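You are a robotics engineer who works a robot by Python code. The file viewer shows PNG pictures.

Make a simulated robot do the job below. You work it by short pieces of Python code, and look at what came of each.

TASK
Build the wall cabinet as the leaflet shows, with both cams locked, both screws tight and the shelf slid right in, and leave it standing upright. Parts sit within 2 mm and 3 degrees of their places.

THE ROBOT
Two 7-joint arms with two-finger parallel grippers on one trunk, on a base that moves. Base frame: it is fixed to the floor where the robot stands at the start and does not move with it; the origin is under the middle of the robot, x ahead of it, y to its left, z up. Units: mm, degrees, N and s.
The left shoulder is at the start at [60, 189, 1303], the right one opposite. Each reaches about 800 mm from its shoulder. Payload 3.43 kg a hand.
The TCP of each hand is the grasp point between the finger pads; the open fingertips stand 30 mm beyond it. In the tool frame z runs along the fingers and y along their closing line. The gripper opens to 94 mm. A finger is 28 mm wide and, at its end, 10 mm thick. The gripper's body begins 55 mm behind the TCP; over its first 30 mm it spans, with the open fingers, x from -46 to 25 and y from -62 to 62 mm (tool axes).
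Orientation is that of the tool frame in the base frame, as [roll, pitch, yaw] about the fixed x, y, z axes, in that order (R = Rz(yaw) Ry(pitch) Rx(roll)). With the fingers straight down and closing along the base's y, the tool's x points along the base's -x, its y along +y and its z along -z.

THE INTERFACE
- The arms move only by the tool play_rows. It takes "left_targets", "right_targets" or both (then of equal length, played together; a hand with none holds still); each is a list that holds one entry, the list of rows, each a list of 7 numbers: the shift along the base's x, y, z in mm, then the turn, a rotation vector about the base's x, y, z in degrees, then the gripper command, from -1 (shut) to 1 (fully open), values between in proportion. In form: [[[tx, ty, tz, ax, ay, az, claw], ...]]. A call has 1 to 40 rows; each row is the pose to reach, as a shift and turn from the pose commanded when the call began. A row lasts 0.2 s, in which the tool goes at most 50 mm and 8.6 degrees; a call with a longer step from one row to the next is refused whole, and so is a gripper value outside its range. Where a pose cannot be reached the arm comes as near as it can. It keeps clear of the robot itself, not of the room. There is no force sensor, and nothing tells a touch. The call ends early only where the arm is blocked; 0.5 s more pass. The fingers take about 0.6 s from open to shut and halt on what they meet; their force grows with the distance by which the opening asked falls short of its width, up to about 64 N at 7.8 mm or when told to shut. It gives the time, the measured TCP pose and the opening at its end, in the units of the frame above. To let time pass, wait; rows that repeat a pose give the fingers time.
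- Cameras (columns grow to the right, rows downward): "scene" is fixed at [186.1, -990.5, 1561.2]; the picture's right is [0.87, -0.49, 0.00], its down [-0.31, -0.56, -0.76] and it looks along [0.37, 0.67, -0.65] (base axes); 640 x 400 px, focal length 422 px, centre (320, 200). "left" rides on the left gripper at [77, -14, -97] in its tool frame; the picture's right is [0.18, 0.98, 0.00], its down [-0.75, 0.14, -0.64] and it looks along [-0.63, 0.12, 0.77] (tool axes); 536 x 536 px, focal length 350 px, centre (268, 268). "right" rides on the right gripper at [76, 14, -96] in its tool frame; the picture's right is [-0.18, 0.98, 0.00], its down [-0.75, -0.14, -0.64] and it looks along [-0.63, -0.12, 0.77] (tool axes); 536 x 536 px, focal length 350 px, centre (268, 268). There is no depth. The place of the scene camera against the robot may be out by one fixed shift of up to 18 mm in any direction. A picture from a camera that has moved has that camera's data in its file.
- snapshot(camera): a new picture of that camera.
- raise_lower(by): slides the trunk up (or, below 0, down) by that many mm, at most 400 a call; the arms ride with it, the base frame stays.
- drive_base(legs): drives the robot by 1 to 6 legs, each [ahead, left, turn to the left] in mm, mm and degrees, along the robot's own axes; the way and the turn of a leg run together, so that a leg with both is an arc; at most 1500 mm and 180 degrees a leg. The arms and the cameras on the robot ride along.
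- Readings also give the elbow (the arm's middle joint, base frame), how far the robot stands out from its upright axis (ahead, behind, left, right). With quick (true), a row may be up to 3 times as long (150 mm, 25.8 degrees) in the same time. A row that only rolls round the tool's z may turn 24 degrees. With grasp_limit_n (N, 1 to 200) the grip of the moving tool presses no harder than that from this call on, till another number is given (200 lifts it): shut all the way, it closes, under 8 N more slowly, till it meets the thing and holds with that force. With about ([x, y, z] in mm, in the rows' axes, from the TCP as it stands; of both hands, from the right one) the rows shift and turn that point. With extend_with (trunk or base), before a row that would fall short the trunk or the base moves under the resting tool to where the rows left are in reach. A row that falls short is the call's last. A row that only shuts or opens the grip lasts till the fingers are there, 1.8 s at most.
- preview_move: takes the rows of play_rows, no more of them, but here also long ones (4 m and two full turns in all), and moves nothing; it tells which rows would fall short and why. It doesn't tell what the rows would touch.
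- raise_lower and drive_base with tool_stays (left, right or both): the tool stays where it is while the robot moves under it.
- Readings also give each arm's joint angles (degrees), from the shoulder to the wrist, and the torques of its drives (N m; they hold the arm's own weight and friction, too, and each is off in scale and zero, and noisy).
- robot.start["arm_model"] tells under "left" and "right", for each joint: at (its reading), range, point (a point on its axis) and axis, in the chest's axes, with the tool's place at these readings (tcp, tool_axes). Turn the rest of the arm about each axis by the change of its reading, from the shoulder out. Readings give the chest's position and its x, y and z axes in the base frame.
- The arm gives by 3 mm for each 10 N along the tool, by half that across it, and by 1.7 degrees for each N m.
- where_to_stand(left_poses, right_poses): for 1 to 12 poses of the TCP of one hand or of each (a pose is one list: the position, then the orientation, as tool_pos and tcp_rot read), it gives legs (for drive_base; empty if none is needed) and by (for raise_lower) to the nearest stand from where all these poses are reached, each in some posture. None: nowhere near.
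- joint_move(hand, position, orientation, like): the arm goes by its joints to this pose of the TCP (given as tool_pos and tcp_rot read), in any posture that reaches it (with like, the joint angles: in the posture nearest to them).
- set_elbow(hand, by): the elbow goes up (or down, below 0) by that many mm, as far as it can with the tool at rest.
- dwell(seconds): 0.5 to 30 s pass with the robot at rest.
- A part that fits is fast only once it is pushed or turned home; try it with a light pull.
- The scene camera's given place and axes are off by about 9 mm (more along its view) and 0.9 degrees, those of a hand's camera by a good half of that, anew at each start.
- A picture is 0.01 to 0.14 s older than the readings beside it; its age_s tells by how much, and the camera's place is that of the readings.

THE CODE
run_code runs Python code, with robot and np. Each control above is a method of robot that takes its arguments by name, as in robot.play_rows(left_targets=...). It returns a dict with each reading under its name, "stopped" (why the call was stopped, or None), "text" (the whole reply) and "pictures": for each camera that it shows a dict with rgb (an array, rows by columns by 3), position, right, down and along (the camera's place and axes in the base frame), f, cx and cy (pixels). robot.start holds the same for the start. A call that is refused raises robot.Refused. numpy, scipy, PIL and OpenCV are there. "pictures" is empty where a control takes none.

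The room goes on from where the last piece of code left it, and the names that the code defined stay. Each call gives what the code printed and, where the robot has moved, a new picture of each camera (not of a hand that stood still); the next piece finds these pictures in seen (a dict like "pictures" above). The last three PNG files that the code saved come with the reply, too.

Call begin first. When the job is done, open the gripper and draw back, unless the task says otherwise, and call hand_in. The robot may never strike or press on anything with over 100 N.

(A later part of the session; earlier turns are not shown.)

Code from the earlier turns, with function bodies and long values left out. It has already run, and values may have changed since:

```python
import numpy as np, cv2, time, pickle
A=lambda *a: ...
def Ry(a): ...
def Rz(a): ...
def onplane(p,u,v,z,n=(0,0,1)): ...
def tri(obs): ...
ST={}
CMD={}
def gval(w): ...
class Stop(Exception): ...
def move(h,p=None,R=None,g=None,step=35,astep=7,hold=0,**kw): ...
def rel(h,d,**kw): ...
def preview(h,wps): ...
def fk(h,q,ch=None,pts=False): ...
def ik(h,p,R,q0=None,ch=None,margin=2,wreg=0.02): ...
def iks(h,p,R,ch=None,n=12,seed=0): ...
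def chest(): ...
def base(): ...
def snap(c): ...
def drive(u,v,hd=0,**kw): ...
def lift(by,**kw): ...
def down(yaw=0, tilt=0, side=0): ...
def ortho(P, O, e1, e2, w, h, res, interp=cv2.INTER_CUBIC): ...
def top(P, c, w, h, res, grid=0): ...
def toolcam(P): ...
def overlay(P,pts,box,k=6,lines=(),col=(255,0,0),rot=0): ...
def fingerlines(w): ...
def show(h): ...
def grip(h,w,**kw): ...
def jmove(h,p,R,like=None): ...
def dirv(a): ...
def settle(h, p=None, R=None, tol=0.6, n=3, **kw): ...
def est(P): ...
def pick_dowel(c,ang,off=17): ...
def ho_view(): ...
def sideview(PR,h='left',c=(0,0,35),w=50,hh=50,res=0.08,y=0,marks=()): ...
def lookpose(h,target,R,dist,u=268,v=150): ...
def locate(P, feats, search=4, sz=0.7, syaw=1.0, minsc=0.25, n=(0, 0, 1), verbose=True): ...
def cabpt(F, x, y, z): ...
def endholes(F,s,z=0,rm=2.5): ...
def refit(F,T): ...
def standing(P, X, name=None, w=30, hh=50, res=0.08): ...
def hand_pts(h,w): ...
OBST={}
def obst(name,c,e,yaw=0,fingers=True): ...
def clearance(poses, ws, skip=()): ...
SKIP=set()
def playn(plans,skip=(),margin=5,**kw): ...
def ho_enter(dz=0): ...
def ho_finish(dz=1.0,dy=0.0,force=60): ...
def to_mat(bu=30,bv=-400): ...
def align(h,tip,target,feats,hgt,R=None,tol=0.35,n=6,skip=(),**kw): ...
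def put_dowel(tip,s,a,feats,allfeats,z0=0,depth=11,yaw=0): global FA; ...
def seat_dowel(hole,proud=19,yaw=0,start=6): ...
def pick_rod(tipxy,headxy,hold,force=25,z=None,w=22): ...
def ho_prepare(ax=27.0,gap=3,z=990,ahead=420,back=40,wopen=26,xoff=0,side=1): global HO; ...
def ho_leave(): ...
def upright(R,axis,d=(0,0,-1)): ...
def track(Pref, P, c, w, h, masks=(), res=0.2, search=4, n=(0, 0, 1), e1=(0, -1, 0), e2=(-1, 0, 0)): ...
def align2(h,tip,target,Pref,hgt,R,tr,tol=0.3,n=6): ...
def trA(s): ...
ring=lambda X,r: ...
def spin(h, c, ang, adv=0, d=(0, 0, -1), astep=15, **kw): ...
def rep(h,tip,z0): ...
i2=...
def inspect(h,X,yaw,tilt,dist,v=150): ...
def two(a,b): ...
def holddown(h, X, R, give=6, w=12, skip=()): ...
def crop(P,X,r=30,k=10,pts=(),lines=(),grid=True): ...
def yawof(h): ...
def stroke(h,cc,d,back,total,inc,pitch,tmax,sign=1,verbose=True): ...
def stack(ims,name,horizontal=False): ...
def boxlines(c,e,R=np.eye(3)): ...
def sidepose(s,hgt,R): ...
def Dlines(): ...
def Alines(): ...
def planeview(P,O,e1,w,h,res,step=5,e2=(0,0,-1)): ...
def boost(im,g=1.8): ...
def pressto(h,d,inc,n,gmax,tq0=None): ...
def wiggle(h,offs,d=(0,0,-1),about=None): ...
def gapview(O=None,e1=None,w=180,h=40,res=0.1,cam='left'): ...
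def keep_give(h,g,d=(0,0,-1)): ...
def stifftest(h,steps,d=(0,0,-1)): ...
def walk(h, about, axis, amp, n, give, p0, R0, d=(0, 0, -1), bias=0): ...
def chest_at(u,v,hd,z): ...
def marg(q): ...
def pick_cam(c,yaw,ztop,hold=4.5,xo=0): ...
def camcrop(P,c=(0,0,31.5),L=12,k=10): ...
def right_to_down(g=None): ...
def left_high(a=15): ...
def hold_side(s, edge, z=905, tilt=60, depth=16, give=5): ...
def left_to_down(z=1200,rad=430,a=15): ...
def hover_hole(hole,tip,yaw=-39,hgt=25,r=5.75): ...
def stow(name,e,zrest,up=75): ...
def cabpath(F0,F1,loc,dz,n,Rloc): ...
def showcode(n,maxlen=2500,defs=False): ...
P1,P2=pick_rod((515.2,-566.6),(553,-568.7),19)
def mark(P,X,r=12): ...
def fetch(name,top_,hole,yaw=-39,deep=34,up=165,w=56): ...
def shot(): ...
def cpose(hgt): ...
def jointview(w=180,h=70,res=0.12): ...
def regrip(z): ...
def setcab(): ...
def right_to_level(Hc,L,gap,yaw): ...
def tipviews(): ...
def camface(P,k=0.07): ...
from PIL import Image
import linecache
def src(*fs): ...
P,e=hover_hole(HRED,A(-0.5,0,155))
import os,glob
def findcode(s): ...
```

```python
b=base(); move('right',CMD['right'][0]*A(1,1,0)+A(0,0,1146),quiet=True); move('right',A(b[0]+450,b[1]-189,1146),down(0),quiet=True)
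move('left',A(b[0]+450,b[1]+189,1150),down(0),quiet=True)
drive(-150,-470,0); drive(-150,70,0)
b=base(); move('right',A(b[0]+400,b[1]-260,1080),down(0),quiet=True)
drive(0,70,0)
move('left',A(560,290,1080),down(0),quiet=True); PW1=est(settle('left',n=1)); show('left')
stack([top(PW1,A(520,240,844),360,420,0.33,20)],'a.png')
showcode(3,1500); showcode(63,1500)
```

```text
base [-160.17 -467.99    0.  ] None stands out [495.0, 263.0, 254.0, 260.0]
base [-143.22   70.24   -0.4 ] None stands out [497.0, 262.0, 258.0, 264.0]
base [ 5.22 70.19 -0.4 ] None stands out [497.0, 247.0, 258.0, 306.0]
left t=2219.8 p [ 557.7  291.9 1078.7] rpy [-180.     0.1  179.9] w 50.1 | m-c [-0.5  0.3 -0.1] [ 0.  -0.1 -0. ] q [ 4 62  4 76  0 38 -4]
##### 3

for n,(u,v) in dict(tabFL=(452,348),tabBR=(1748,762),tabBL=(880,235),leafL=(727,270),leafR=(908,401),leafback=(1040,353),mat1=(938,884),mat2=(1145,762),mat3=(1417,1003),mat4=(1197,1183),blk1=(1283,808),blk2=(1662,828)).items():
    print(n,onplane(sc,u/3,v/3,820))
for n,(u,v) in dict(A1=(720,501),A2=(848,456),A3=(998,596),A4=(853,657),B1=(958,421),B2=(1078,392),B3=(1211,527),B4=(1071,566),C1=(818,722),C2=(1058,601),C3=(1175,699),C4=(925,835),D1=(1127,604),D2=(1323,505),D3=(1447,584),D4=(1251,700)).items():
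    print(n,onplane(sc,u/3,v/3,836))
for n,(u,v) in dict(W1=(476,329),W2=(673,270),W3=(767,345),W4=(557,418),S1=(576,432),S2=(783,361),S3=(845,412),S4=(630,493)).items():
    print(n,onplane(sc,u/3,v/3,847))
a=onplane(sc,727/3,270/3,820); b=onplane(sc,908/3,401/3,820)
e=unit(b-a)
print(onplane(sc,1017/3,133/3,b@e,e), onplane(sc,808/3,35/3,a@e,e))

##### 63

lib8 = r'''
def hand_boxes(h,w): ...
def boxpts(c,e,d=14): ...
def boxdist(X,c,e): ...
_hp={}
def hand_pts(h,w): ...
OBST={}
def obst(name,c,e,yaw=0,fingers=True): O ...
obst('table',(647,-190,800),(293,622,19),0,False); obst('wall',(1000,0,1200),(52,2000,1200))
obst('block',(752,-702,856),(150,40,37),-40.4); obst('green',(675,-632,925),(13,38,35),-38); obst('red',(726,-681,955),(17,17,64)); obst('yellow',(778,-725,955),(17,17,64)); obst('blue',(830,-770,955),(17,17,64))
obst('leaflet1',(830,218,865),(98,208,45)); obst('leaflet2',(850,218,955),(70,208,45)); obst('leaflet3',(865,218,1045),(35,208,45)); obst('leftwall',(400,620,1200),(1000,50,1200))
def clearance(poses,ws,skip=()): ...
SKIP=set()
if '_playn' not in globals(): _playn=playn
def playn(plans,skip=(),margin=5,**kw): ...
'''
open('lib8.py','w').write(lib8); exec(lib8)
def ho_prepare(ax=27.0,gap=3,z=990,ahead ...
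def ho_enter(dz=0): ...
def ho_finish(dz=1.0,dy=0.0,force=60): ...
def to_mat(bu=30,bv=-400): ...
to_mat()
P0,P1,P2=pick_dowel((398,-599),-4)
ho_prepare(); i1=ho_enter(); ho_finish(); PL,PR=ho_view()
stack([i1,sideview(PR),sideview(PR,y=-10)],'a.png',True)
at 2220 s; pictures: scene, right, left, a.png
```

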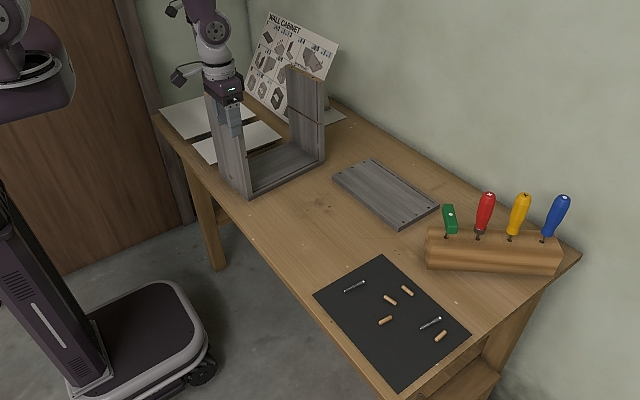

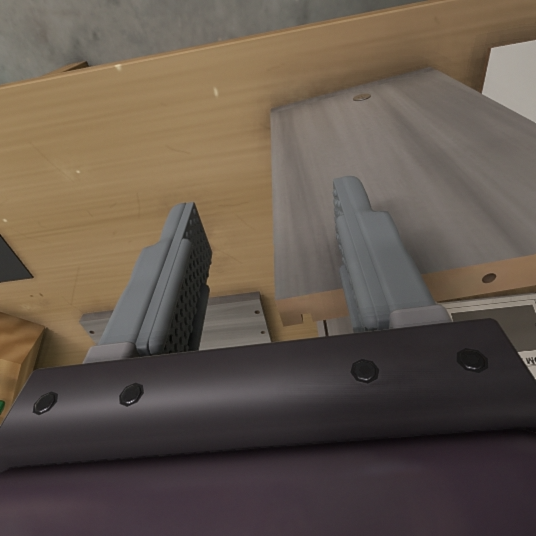

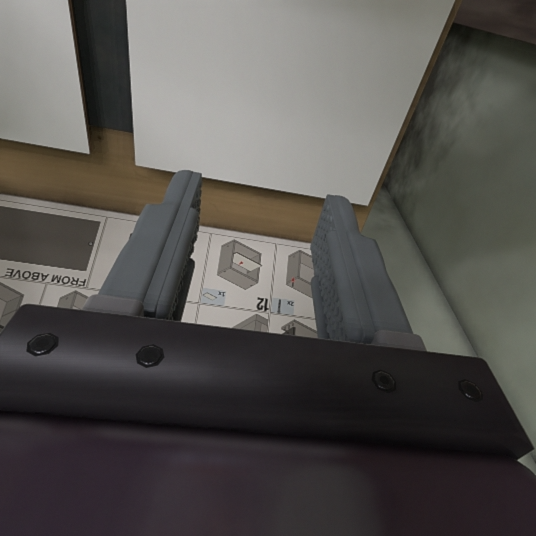

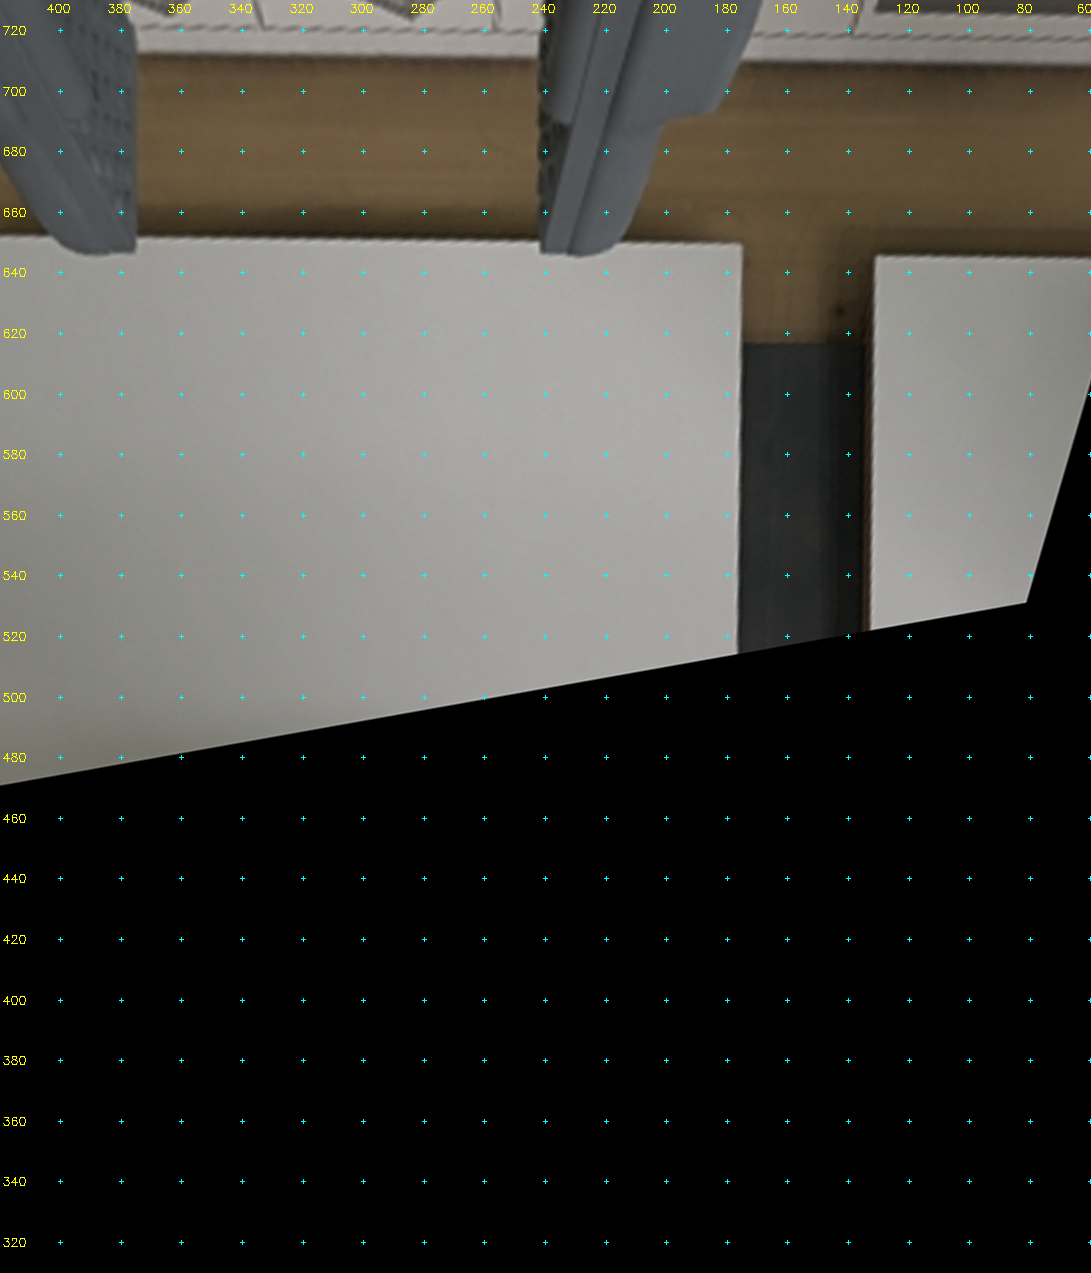

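```python
show('right'); print(ST['right_joint torques'])
P=snap('scene'); i0=Image.fromarray(P['rgb']).crop((150,40,370,230)).resize((880,760),Image.BICUBIC)
rel('right',[-50,0,0],quiet=True,free=False,step=5,skip=['f:side2','side2']); show('right')
move('right',CMD['right'][0]*A(1,1,0)+A(0,0,1150),quiet=True,skip=['f:side2','side2'])
P=snap('scene'); i1=Image.fromarray(P['rgb']).crop((150,40,370,230)).resize((880,760),Image.BICUBIC)
stack([i0,i1],'a.png',True)
```

```text
right t=2219.8 p [ 398.7 -189.3 1081.3] rpy [ 179.8   -0.3 -179.8] w 55.7 | m-c [0. 0. 0.] [0. 0. 0.] q [ 12  33  30 102   1  15 -13]
[0.32, -12.38, -6.22, -3.7, 0.2, -0.37, 0.02]
right t=2222.4 p [ 349.9 -188.7 1080.3] rpy [ 179.8   -0.2 -179.7] w 55.8 | m-c [ 1.2  0.6 -1. ] [ 0.  -0.1  0.1] q [ 13  27  35 111   1   7 -15]
at 2223 s; pictures: scene, right, a.png
```

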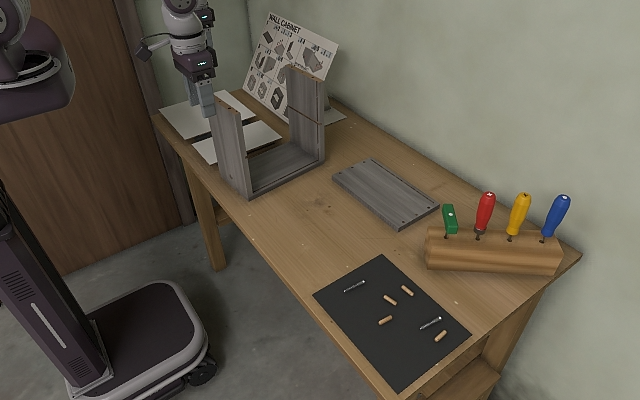

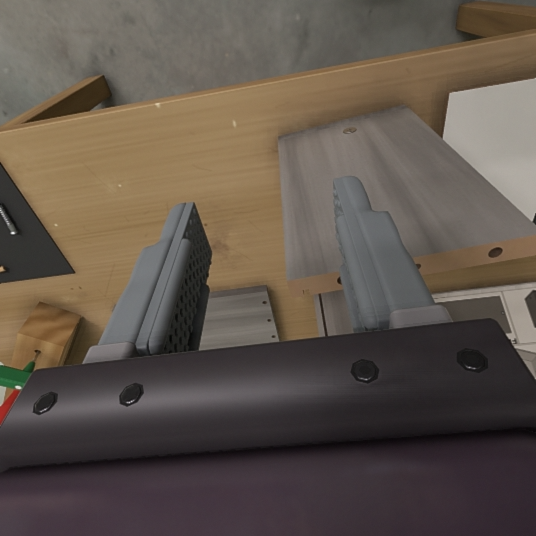

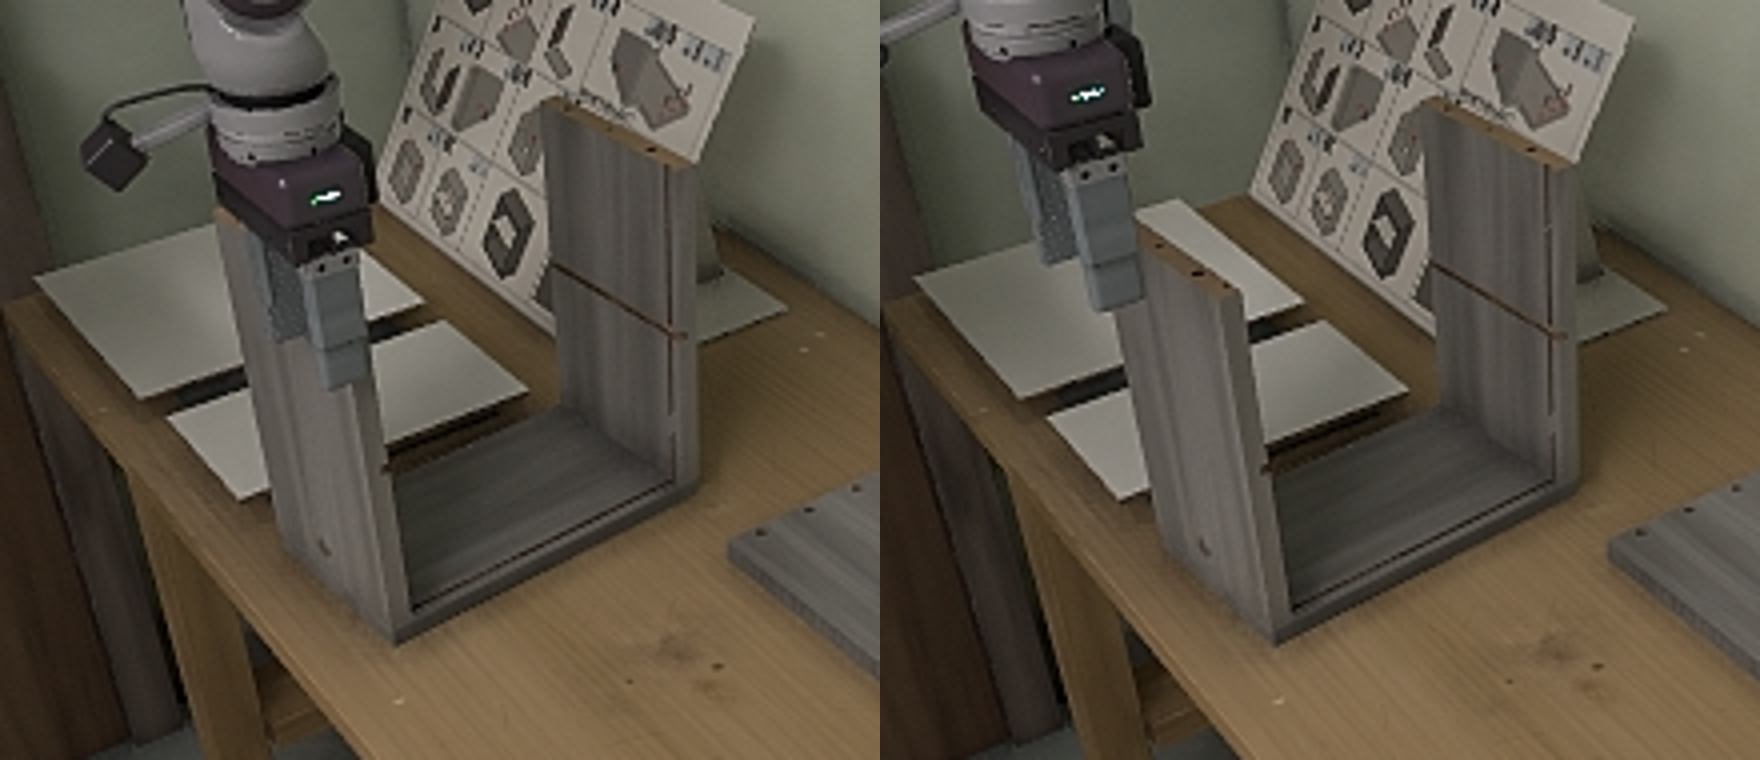

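```python
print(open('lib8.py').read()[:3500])
import subprocess
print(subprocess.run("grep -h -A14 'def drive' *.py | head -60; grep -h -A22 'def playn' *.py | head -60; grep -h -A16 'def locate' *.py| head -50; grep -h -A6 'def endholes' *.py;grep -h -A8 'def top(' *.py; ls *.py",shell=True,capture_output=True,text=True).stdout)
```

```text
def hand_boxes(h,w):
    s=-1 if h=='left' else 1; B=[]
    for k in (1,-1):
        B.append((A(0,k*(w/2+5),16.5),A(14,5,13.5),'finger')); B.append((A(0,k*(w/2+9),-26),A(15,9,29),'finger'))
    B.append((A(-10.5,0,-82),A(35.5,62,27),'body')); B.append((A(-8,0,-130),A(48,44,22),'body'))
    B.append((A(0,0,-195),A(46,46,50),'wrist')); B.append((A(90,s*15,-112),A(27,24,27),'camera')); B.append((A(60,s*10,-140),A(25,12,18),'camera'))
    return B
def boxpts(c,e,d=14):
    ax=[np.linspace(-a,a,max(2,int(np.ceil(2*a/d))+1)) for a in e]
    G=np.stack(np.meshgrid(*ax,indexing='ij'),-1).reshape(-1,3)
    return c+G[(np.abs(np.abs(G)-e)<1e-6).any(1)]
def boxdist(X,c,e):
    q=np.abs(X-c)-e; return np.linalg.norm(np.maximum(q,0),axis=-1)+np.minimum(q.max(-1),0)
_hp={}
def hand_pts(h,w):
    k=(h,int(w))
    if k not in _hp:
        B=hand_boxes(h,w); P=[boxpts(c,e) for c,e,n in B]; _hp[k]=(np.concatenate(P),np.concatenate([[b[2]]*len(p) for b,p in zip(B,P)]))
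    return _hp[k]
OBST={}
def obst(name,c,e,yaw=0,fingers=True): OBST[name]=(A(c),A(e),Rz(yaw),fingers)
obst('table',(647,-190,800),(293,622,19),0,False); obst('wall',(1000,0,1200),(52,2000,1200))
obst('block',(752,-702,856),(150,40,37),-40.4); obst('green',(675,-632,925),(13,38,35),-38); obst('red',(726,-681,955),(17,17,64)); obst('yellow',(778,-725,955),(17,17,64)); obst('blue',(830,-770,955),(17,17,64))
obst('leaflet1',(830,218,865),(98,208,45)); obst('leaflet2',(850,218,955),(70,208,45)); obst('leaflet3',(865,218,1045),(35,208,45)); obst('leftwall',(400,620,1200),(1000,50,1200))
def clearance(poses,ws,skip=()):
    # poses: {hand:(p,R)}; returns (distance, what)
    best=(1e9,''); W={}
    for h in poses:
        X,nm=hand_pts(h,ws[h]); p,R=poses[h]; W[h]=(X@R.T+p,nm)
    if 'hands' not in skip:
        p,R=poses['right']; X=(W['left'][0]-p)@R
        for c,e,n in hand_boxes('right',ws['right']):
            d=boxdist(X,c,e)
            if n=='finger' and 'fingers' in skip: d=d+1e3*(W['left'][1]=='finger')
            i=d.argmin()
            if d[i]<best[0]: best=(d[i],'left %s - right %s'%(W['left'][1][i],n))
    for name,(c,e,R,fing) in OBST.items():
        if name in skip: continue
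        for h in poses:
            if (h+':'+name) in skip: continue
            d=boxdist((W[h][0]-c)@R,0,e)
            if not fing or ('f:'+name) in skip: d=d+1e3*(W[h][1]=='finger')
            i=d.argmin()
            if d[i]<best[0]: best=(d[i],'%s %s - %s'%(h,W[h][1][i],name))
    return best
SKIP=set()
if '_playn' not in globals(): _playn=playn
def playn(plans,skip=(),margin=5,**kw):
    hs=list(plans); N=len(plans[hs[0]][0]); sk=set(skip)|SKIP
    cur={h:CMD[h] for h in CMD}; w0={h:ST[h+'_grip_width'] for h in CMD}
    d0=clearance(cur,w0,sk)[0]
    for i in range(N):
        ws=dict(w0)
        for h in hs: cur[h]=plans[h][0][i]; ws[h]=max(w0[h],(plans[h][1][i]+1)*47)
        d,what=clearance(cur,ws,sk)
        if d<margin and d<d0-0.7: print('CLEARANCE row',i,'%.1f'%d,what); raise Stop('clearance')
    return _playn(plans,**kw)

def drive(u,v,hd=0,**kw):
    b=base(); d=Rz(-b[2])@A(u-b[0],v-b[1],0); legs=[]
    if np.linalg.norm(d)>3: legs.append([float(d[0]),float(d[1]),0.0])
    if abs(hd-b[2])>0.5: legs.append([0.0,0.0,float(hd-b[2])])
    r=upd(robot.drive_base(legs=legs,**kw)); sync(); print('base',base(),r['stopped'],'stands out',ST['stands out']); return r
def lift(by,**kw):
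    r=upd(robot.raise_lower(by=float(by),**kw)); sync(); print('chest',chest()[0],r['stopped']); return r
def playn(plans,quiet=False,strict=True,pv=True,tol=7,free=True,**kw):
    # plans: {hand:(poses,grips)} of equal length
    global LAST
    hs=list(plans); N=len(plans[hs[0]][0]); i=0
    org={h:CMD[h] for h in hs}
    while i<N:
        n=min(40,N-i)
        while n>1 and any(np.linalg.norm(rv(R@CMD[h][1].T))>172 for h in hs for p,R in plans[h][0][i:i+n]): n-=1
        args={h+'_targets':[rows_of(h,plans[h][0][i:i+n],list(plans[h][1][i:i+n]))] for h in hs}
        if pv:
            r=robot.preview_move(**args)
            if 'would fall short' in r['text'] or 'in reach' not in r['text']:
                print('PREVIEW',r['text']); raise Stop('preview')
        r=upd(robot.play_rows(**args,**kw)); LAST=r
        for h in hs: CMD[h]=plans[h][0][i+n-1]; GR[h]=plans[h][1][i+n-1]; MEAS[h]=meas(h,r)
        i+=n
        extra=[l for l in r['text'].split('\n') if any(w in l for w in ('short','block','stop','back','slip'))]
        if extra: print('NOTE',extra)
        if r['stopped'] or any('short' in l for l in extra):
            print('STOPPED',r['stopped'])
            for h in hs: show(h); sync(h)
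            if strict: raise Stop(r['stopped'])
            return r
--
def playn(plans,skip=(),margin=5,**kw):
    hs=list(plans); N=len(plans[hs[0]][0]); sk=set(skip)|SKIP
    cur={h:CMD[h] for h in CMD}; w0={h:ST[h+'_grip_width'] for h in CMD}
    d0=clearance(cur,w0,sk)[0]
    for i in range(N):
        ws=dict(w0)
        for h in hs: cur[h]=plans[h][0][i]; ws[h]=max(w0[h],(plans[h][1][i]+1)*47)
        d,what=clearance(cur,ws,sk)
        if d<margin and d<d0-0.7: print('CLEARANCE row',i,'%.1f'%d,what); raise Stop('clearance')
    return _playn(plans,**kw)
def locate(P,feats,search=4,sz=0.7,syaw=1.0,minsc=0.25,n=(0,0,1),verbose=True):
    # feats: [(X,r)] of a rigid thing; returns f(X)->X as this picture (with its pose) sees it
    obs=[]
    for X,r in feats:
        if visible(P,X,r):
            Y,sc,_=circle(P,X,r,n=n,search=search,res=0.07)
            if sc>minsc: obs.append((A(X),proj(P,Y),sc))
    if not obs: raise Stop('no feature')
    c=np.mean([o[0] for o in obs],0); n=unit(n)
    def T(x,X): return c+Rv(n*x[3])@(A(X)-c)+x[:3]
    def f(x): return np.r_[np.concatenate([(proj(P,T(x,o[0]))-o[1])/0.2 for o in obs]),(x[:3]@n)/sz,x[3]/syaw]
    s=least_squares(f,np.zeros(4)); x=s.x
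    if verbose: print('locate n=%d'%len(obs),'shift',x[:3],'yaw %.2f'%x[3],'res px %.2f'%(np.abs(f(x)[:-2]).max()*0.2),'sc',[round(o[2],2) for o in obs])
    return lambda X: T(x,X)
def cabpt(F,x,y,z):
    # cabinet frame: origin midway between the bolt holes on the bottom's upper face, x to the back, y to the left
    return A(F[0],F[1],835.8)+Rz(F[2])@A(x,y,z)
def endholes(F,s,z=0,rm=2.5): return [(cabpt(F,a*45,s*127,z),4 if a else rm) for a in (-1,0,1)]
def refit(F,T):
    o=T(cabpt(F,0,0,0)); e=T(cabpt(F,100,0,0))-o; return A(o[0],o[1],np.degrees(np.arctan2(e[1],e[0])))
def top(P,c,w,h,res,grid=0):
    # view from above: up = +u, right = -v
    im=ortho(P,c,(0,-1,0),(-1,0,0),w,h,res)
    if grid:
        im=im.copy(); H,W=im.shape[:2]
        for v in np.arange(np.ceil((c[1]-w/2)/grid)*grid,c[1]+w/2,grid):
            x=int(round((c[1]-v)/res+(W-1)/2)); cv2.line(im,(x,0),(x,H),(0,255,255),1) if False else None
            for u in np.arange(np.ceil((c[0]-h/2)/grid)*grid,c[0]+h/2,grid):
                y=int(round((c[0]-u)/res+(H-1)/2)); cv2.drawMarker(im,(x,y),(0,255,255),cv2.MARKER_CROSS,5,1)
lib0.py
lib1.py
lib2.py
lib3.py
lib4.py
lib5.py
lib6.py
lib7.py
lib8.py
at 2223 s; pictures: none, as the robot has not moved
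```

```python
if '_drive' not in globals(): _drive=drive; _lift=lift
def drive(u,v,hd=0,skip=(),margin=20,**kw):
    b=base(); ws={h:ST[h+'_grip_width'] for h in CMD}; sk_=set(skip)|SKIP|{'hands'}; d0=clearance(dict(CMD),ws,sk_)[0]
    if not kw.get('tool_stays'):
        sts=[(b[0]+(u-b[0])*k,b[1]+(v-b[1])*k,b[2]) for k in np.linspace(0,1,max(3,int(np.hypot(u-b[0],v-b[1])/12)))]+[(u,v,b[2]+(hd-b[2])*k) for k in np.linspace(0,1,max(2,int(abs(hd-b[2]))))]
        for s in sts:
            Q=Rz(s[2]-b[2]); ps={h:(A(s[0],s[1],0)+Q@(CMD[h][0]-A(b[0],b[1],0)),Q@CMD[h][1]) for h in CMD}
            d,what=clearance(ps,ws,sk_)
            if d<margin and d<d0-1: print('DRIVE CLEARANCE',np.round(s),'%.0f'%d,what); raise Stop('clearance')
    return _drive(u,v,hd,**kw)
def lift(by,skip=(),margin=10,**kw):
    ws={h:ST[h+'_grip_width'] for h in CMD}; sk_=set(skip)|SKIP|{'hands'}; d0=clearance(dict(CMD),ws,sk_)[0]
    if not kw.get('tool_stays'):
        for k in np.linspace(0,1,max(3,int(abs(by)/10))):
            d,what=clearance({h:(CMD[h][0]+A(0,0,by*k),CMD[h][1]) for h in CMD},ws,sk_)
            if d<margin and d<d0-1: print('LIFT CLEARANCE',by*k,'%.0f'%d,what); raise Stop('clearance')
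    return _lift(by,**kw)
FA=A(549,-110,-89); setcab()
move('right',A(430,-115,1180),down(0),quiet=True); P=est(settle('right',n=1)); show('right')
i1=top(P,A(420,-110,1085.8),220,120,0.2,10)
move('right',A(660,-115,1180),down(0),quiet=True); P2=est(settle('right',n=1)); show('right')
i2=top(P2,A(675,-110,1085.8),220,120,0.2,10)
stack([i2,i1],'a.png')
```

```text
right t=2224.9 p [ 429.2 -113.2 1181.4] rpy [ 179.8   -0.2 -179.8] w 55.8 | m-c [-0.   0.1  0.3] [0. 0. 0.] q [ -1  23  22 104   0  31   0]
PREVIEW right hand would fall short: row 6, 7 (row 6: joint 3, 6 at its end (1 is at the shoulder); short by 35.0 mm and 1.0 degrees; no clear posture reaches the last pose from here; it does with the base 100.0 mm ahead and 0.0 to the left; it does with the tool turned by [2.0, -15.0, 0.0] degrees about the base axes; with extend_with the robot looks for a place from which the rows are in reach)
Traceback (most recent call last):
  File "code236", line 21, in <module>
    move('right',A(660,-115,1180),down(0),quiet=True); P2=est(settle('right',n=1)); show('right')
    ~~~~^^^^^^^^^^^^^^^^^^^^^^^^^^^^^^^^^^^^^^^^^^^^^
Stop: preview
at 2225 s; pictures: scene, right
```

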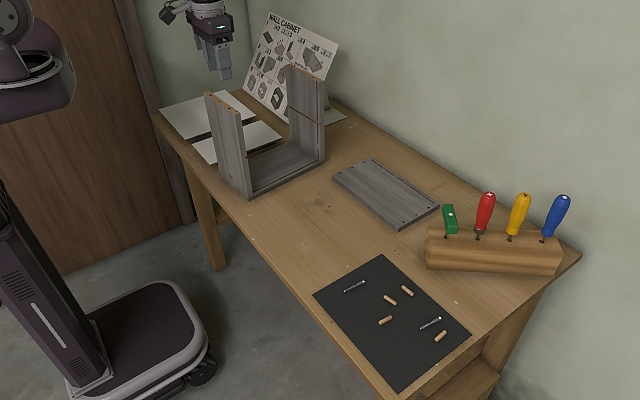

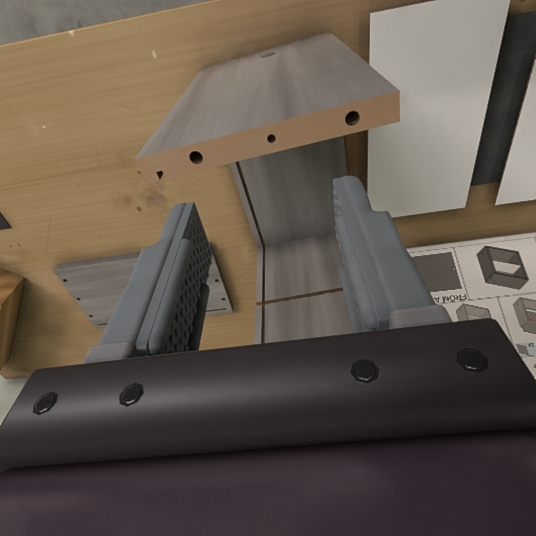

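```python
h1=onplane(P,196,157.5,1085.8); h2=onplane(P,352,118,1085.8); print(h1,h2,np.linalg.norm(h1-h2))
e=h1-h2; yw=np.degrees(np.arctan2(e[1],e[0])); c=(h1+h2)/2+dirv(yw+90)*127; FA=A(c[0],c[1],yw)
FA=refit(FA,locate(P,endholes(FA,-1,250))); print(FA); setcab()
move('right',A(330,-200,1170),down(0),quiet=True)
move('left',A(440,290,1090),down(0),quiet=True); PW2=est(settle('left',n=1))
stack([top(PW2,A(500,240,844),380,320,0.33,20)],'a.png')
move('left',A(500,270,1060),down(0,40),quiet=True); grip('left',94); PLf=est(settle('left',n=1)); show('left')
stack([Image.fromarray(PLf['rgb']).rotate(180).resize((1608,1608),Image.LANCZOS)],'b.png')
```

```text
[ 420.45 -153.58 1085.8 ] [ 413.84  -64.62 1085.8 ] 89.21089777771554
locate n=3 shift [ 0.74  0.16 -0.89] yaw -0.07 res px 0.13 sc [1.17, 1.2, 1.18]
[544.54 -99.68 -85.82]
left t=2232.5 p [ 502.1  269.2 1060.4] rpy [-179.8   39.4 -179.9] w 93.6 | m-c [0.1 0.  0. ] [ 0.   0.1 -0.1] q [  2  18  69  80  -3 -26   1]
at 2233 s; pictures: scene, right, left, a.png, b.png
```

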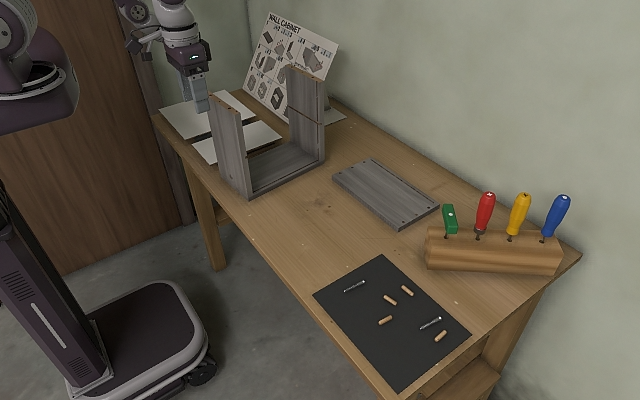

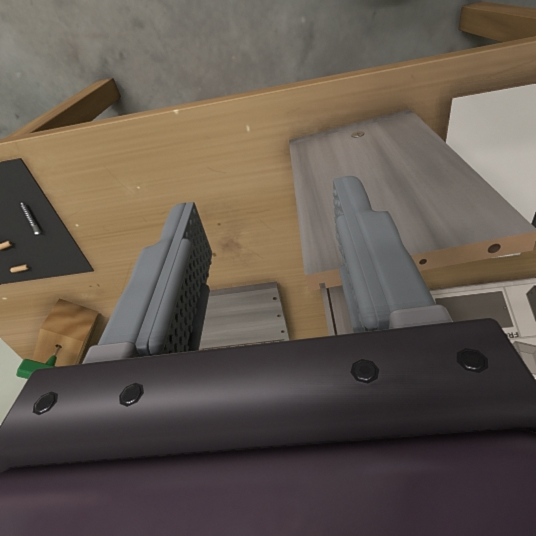

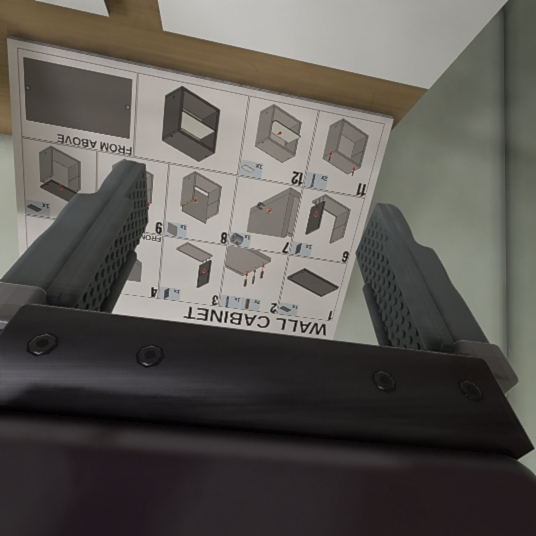

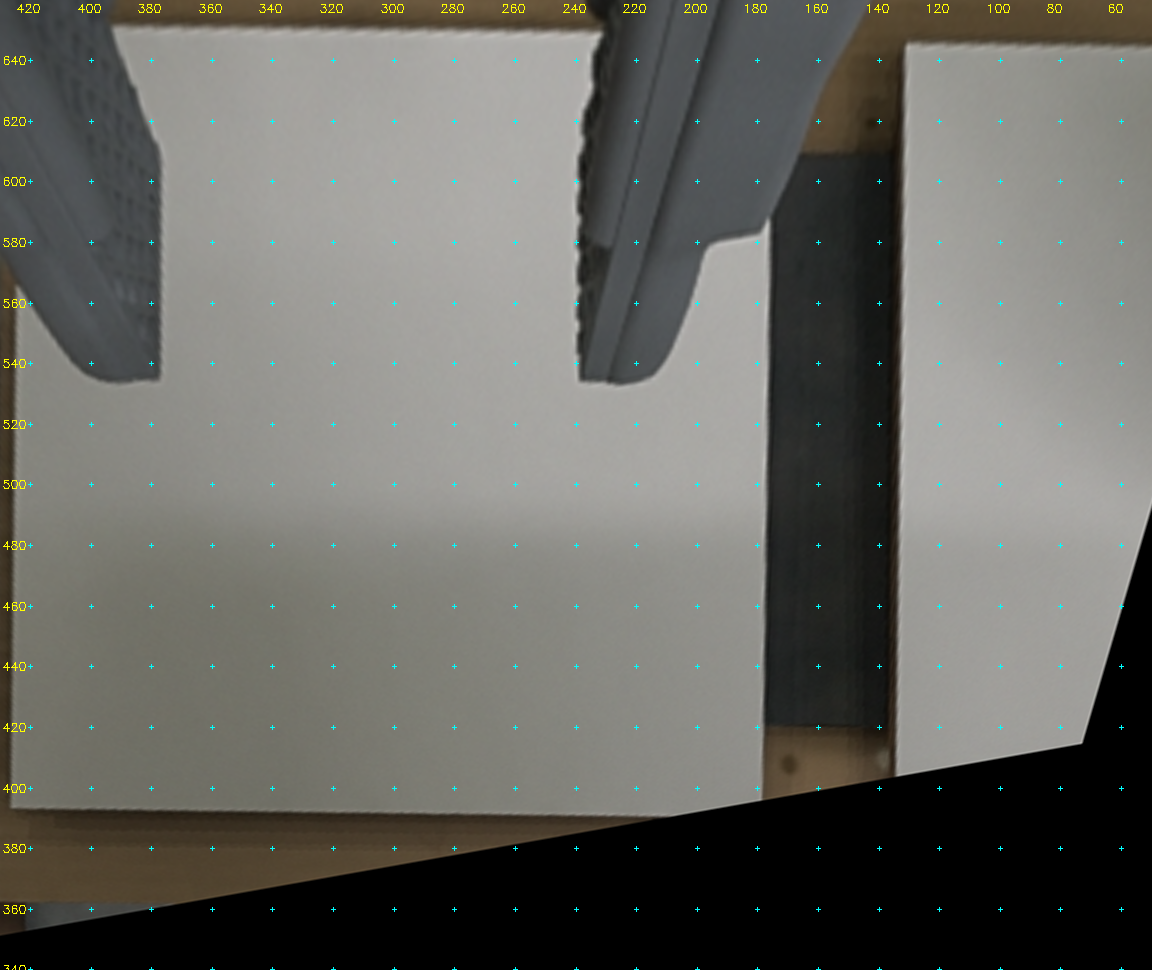

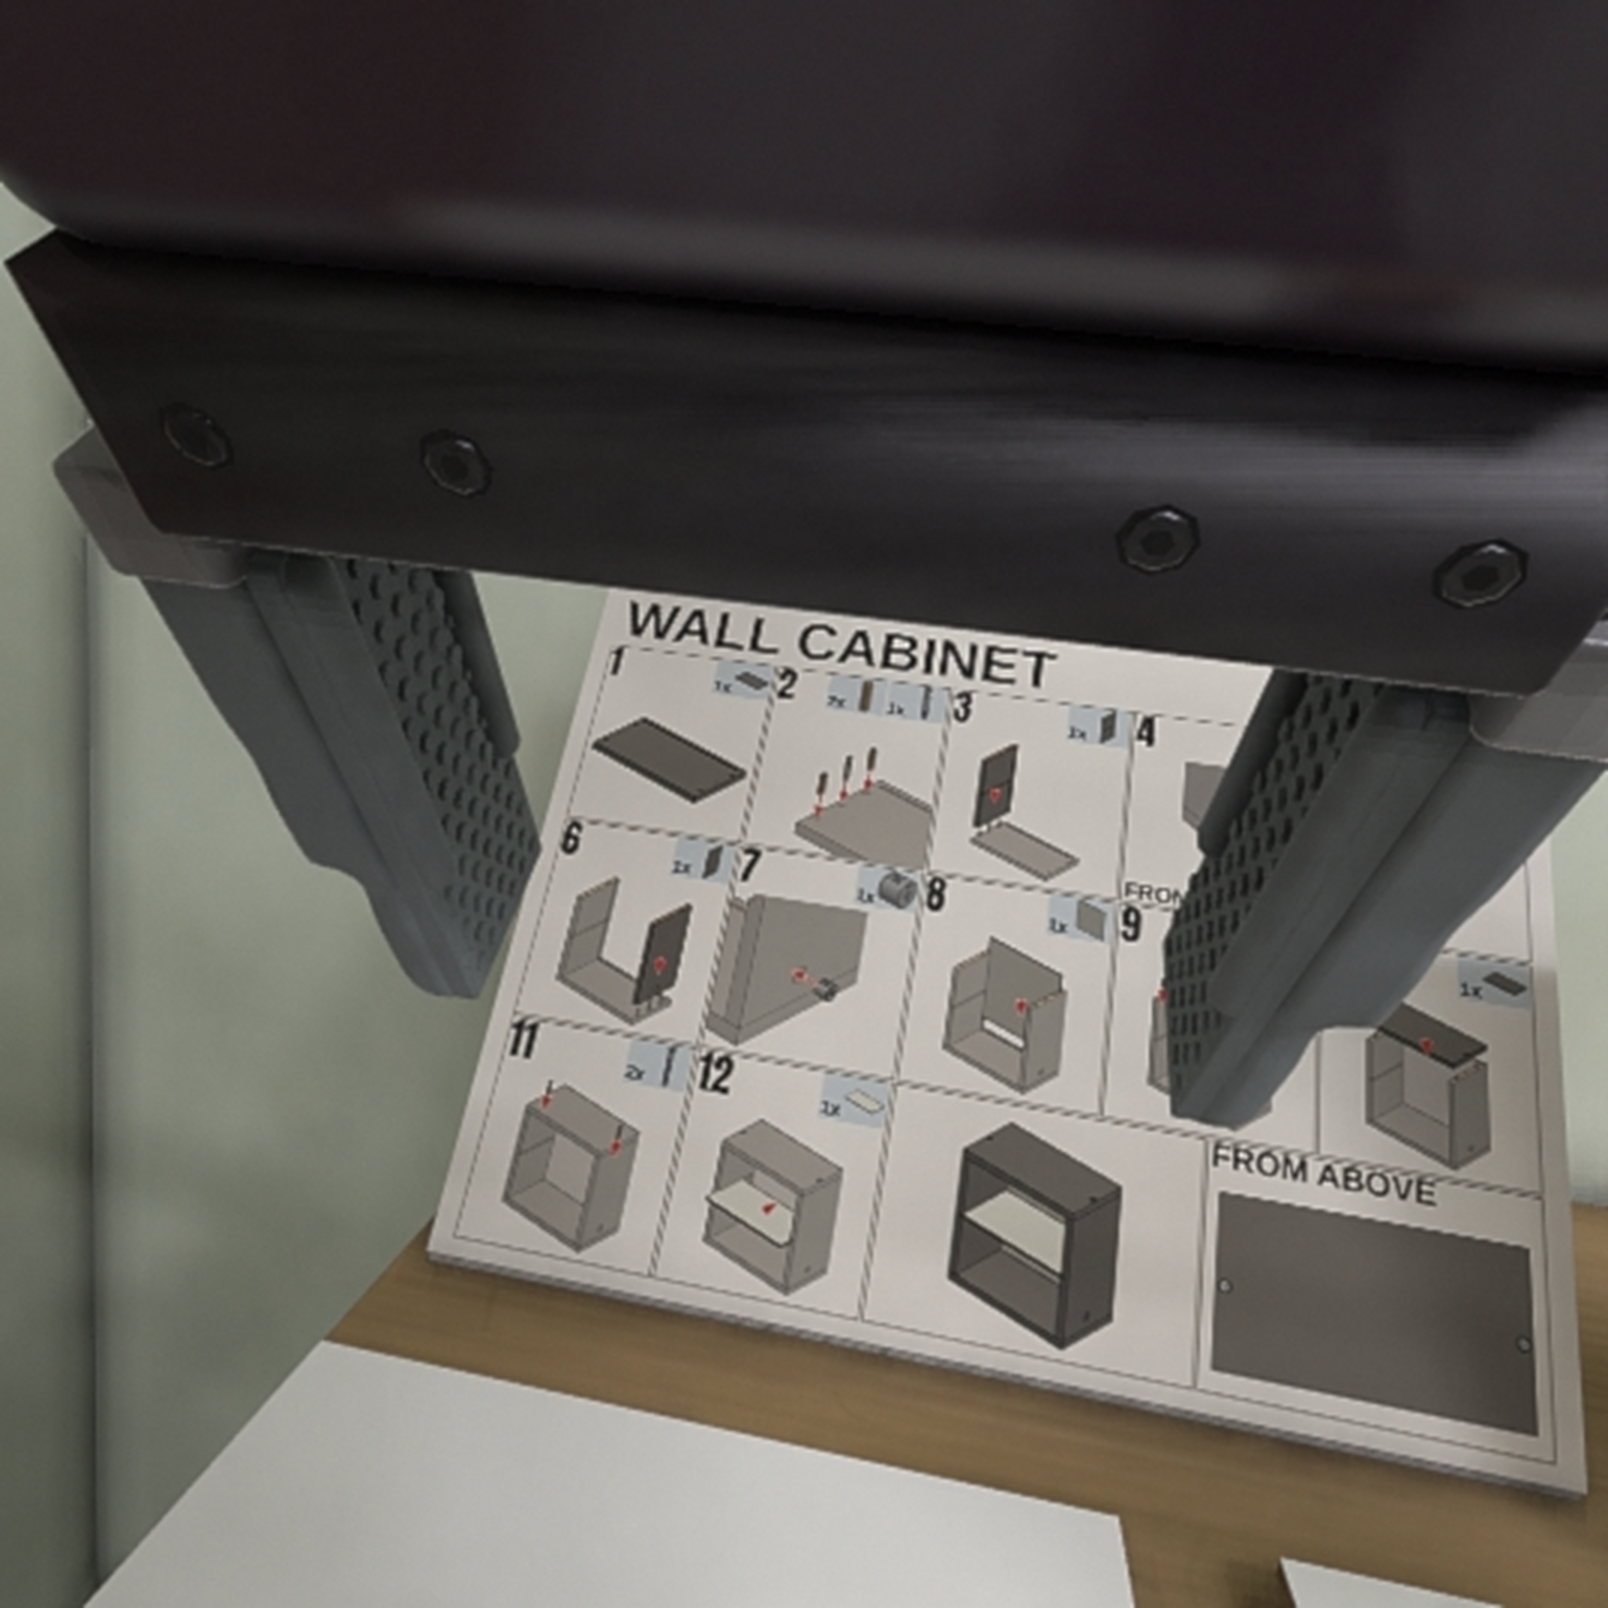

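```python
obst('W',(521,302,835),(130,124,13))
drive(-260,114,0)
lift(1240-chest()[0][2])
LH0=Ry(-90)@down(90); yW=-0.7; RW=Rz(yW)@LH0
move('left',A(240,302,900),down(0,90),g=gval(30),quiet=True); show('left')
move('left',A(250,302,880),RW,quiet=True); PWa=est(settle('left',A(290,302,870),RW)); show('left')
PWb=est(settle('left',A(300,302,835),RW)); show('left')
stack([boost(planeview(P,A(392,325,835),A(0,-1,0),110,50,0.07)) for P in (PWa,PWb)],'a.png')
```

```text
base [-265.33  113.26   -0.2 ] None stands out [529.0, 250.0, 265.0, 316.0]
chest [-261.2   112.45 1241.3 ] None
left t=2238.7 p [241.6 301.7 899.3] rpy [160.2  89.8 160.3] w 29.9 | m-c [ 0.4 -0.1 -0.2] [0. 0. 0.] q [  0  62  80  41   0 -92   0]
left t=2242.6 p [290.2 302.5 870.8] rpy [-89.9  -0.1 -90.8] w 29.9 | m-c [0.1 0.2 0.3] [-0. -0. -0.] q [  1  75  67  32  -2 -85  90]
left t=2243.9 p [300.1 301.3 836.1] rpy [-90.1  -0.2 -90.8] w 29.9 | m-c [ 0.1 -0.4  0.6] [-0.1  0.1 -0. ] q [  1  87  58  26  -2 -81  90]
at 2244 s; pictures: scene, right, left, a.png
```

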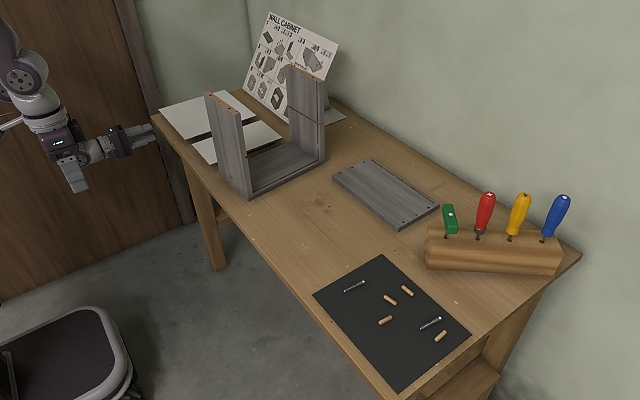

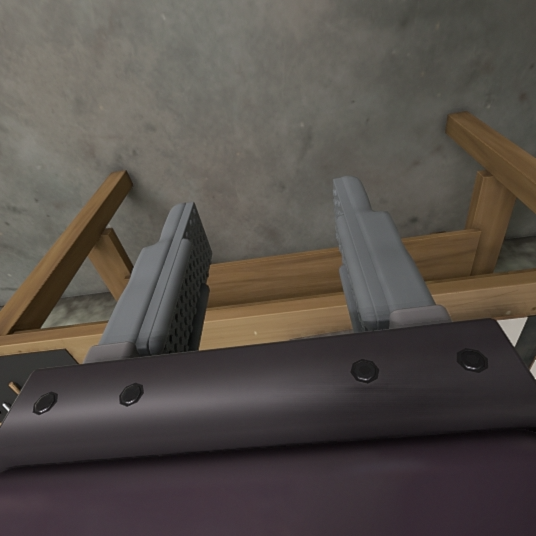

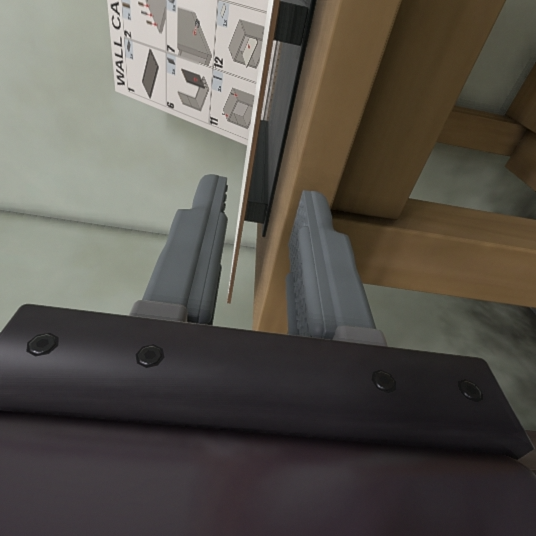

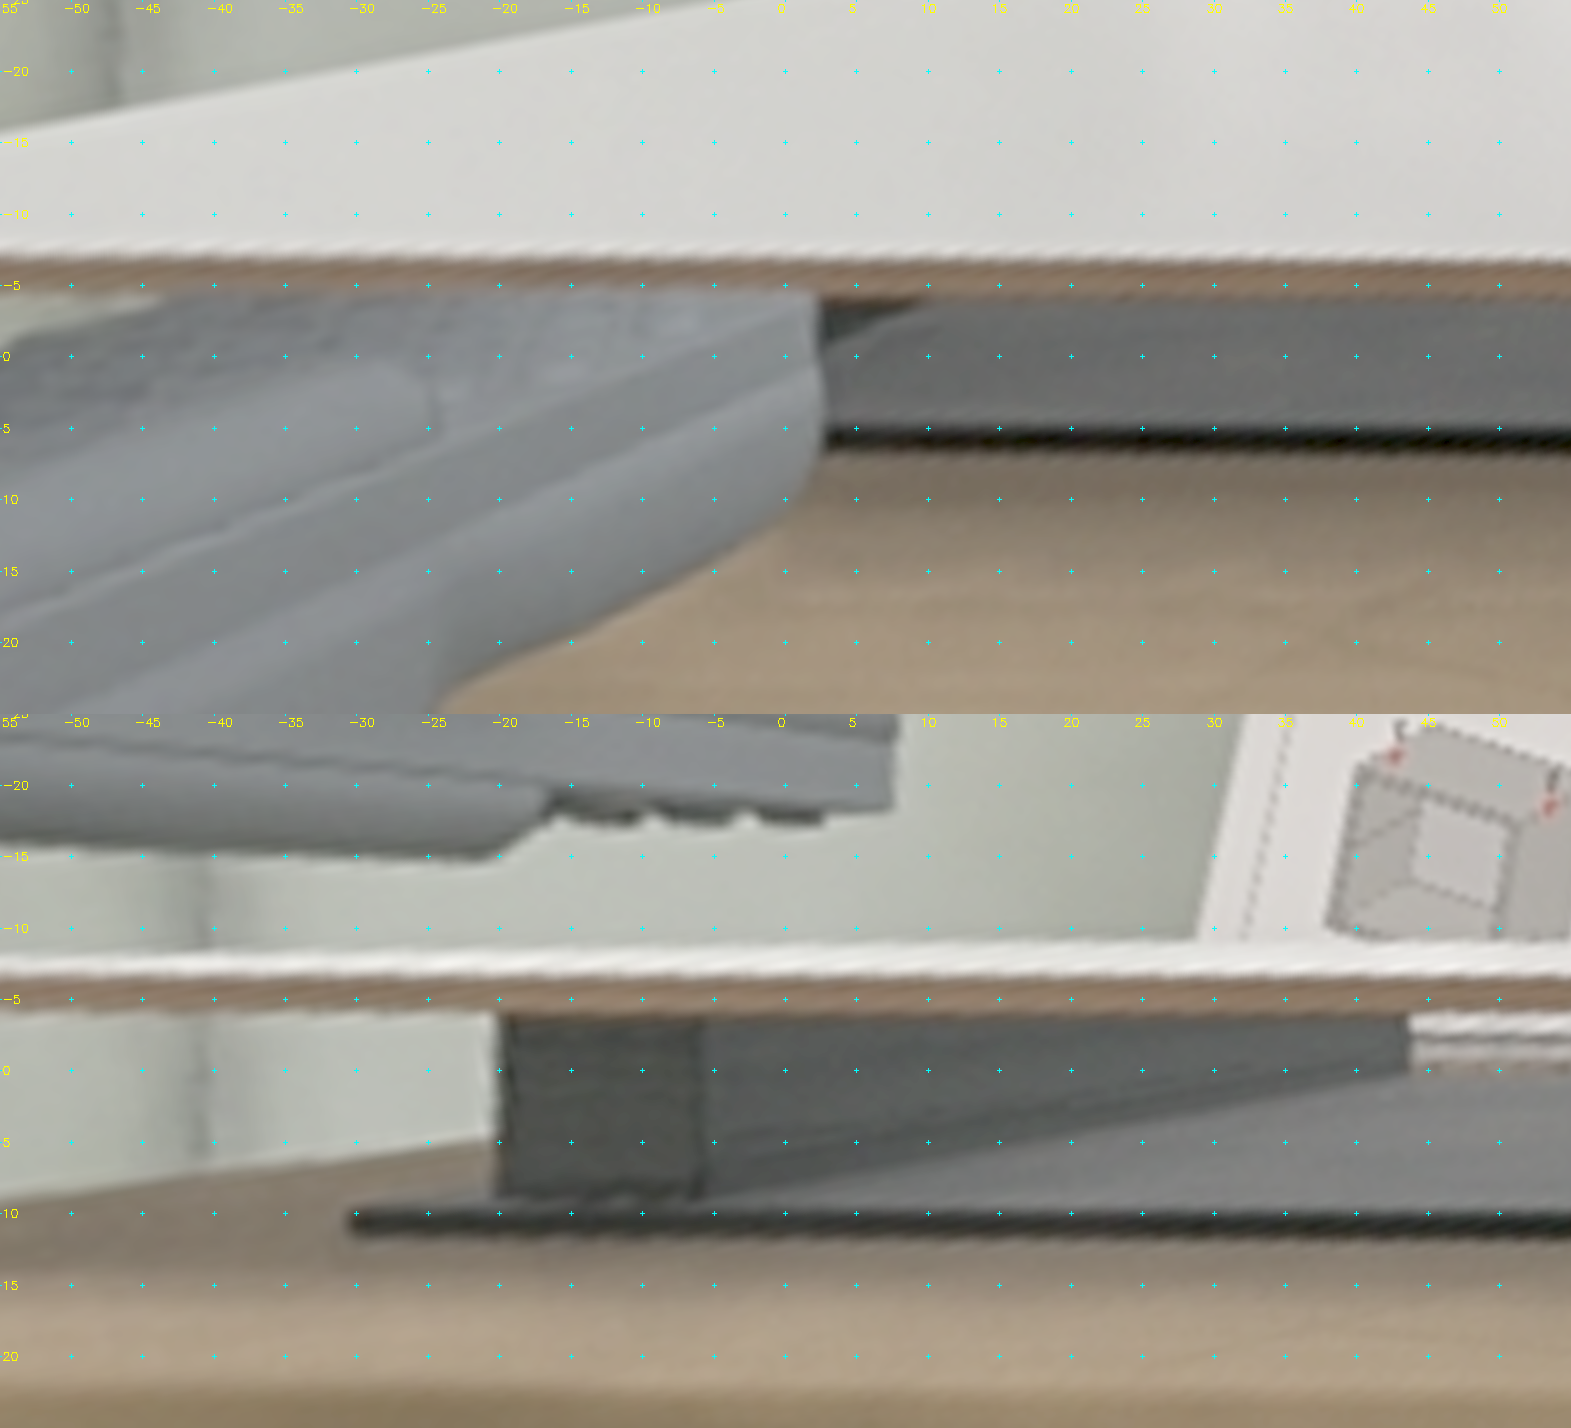

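```python
Q=toolcam(PWb)
stack([boost(planeview(Q,A(14,0,0),A(0,1,0),90,100,0.09,e2=(0,0,-1)))],'a.png')
Ps=snap('scene'); stack([Image.fromarray(Ps['rgb']).crop((95,115,165,165)).resize((980,700),Image.BICUBIC)],'b.png')
```

```text
at 2244 s; pictures: a.png, b.png
```

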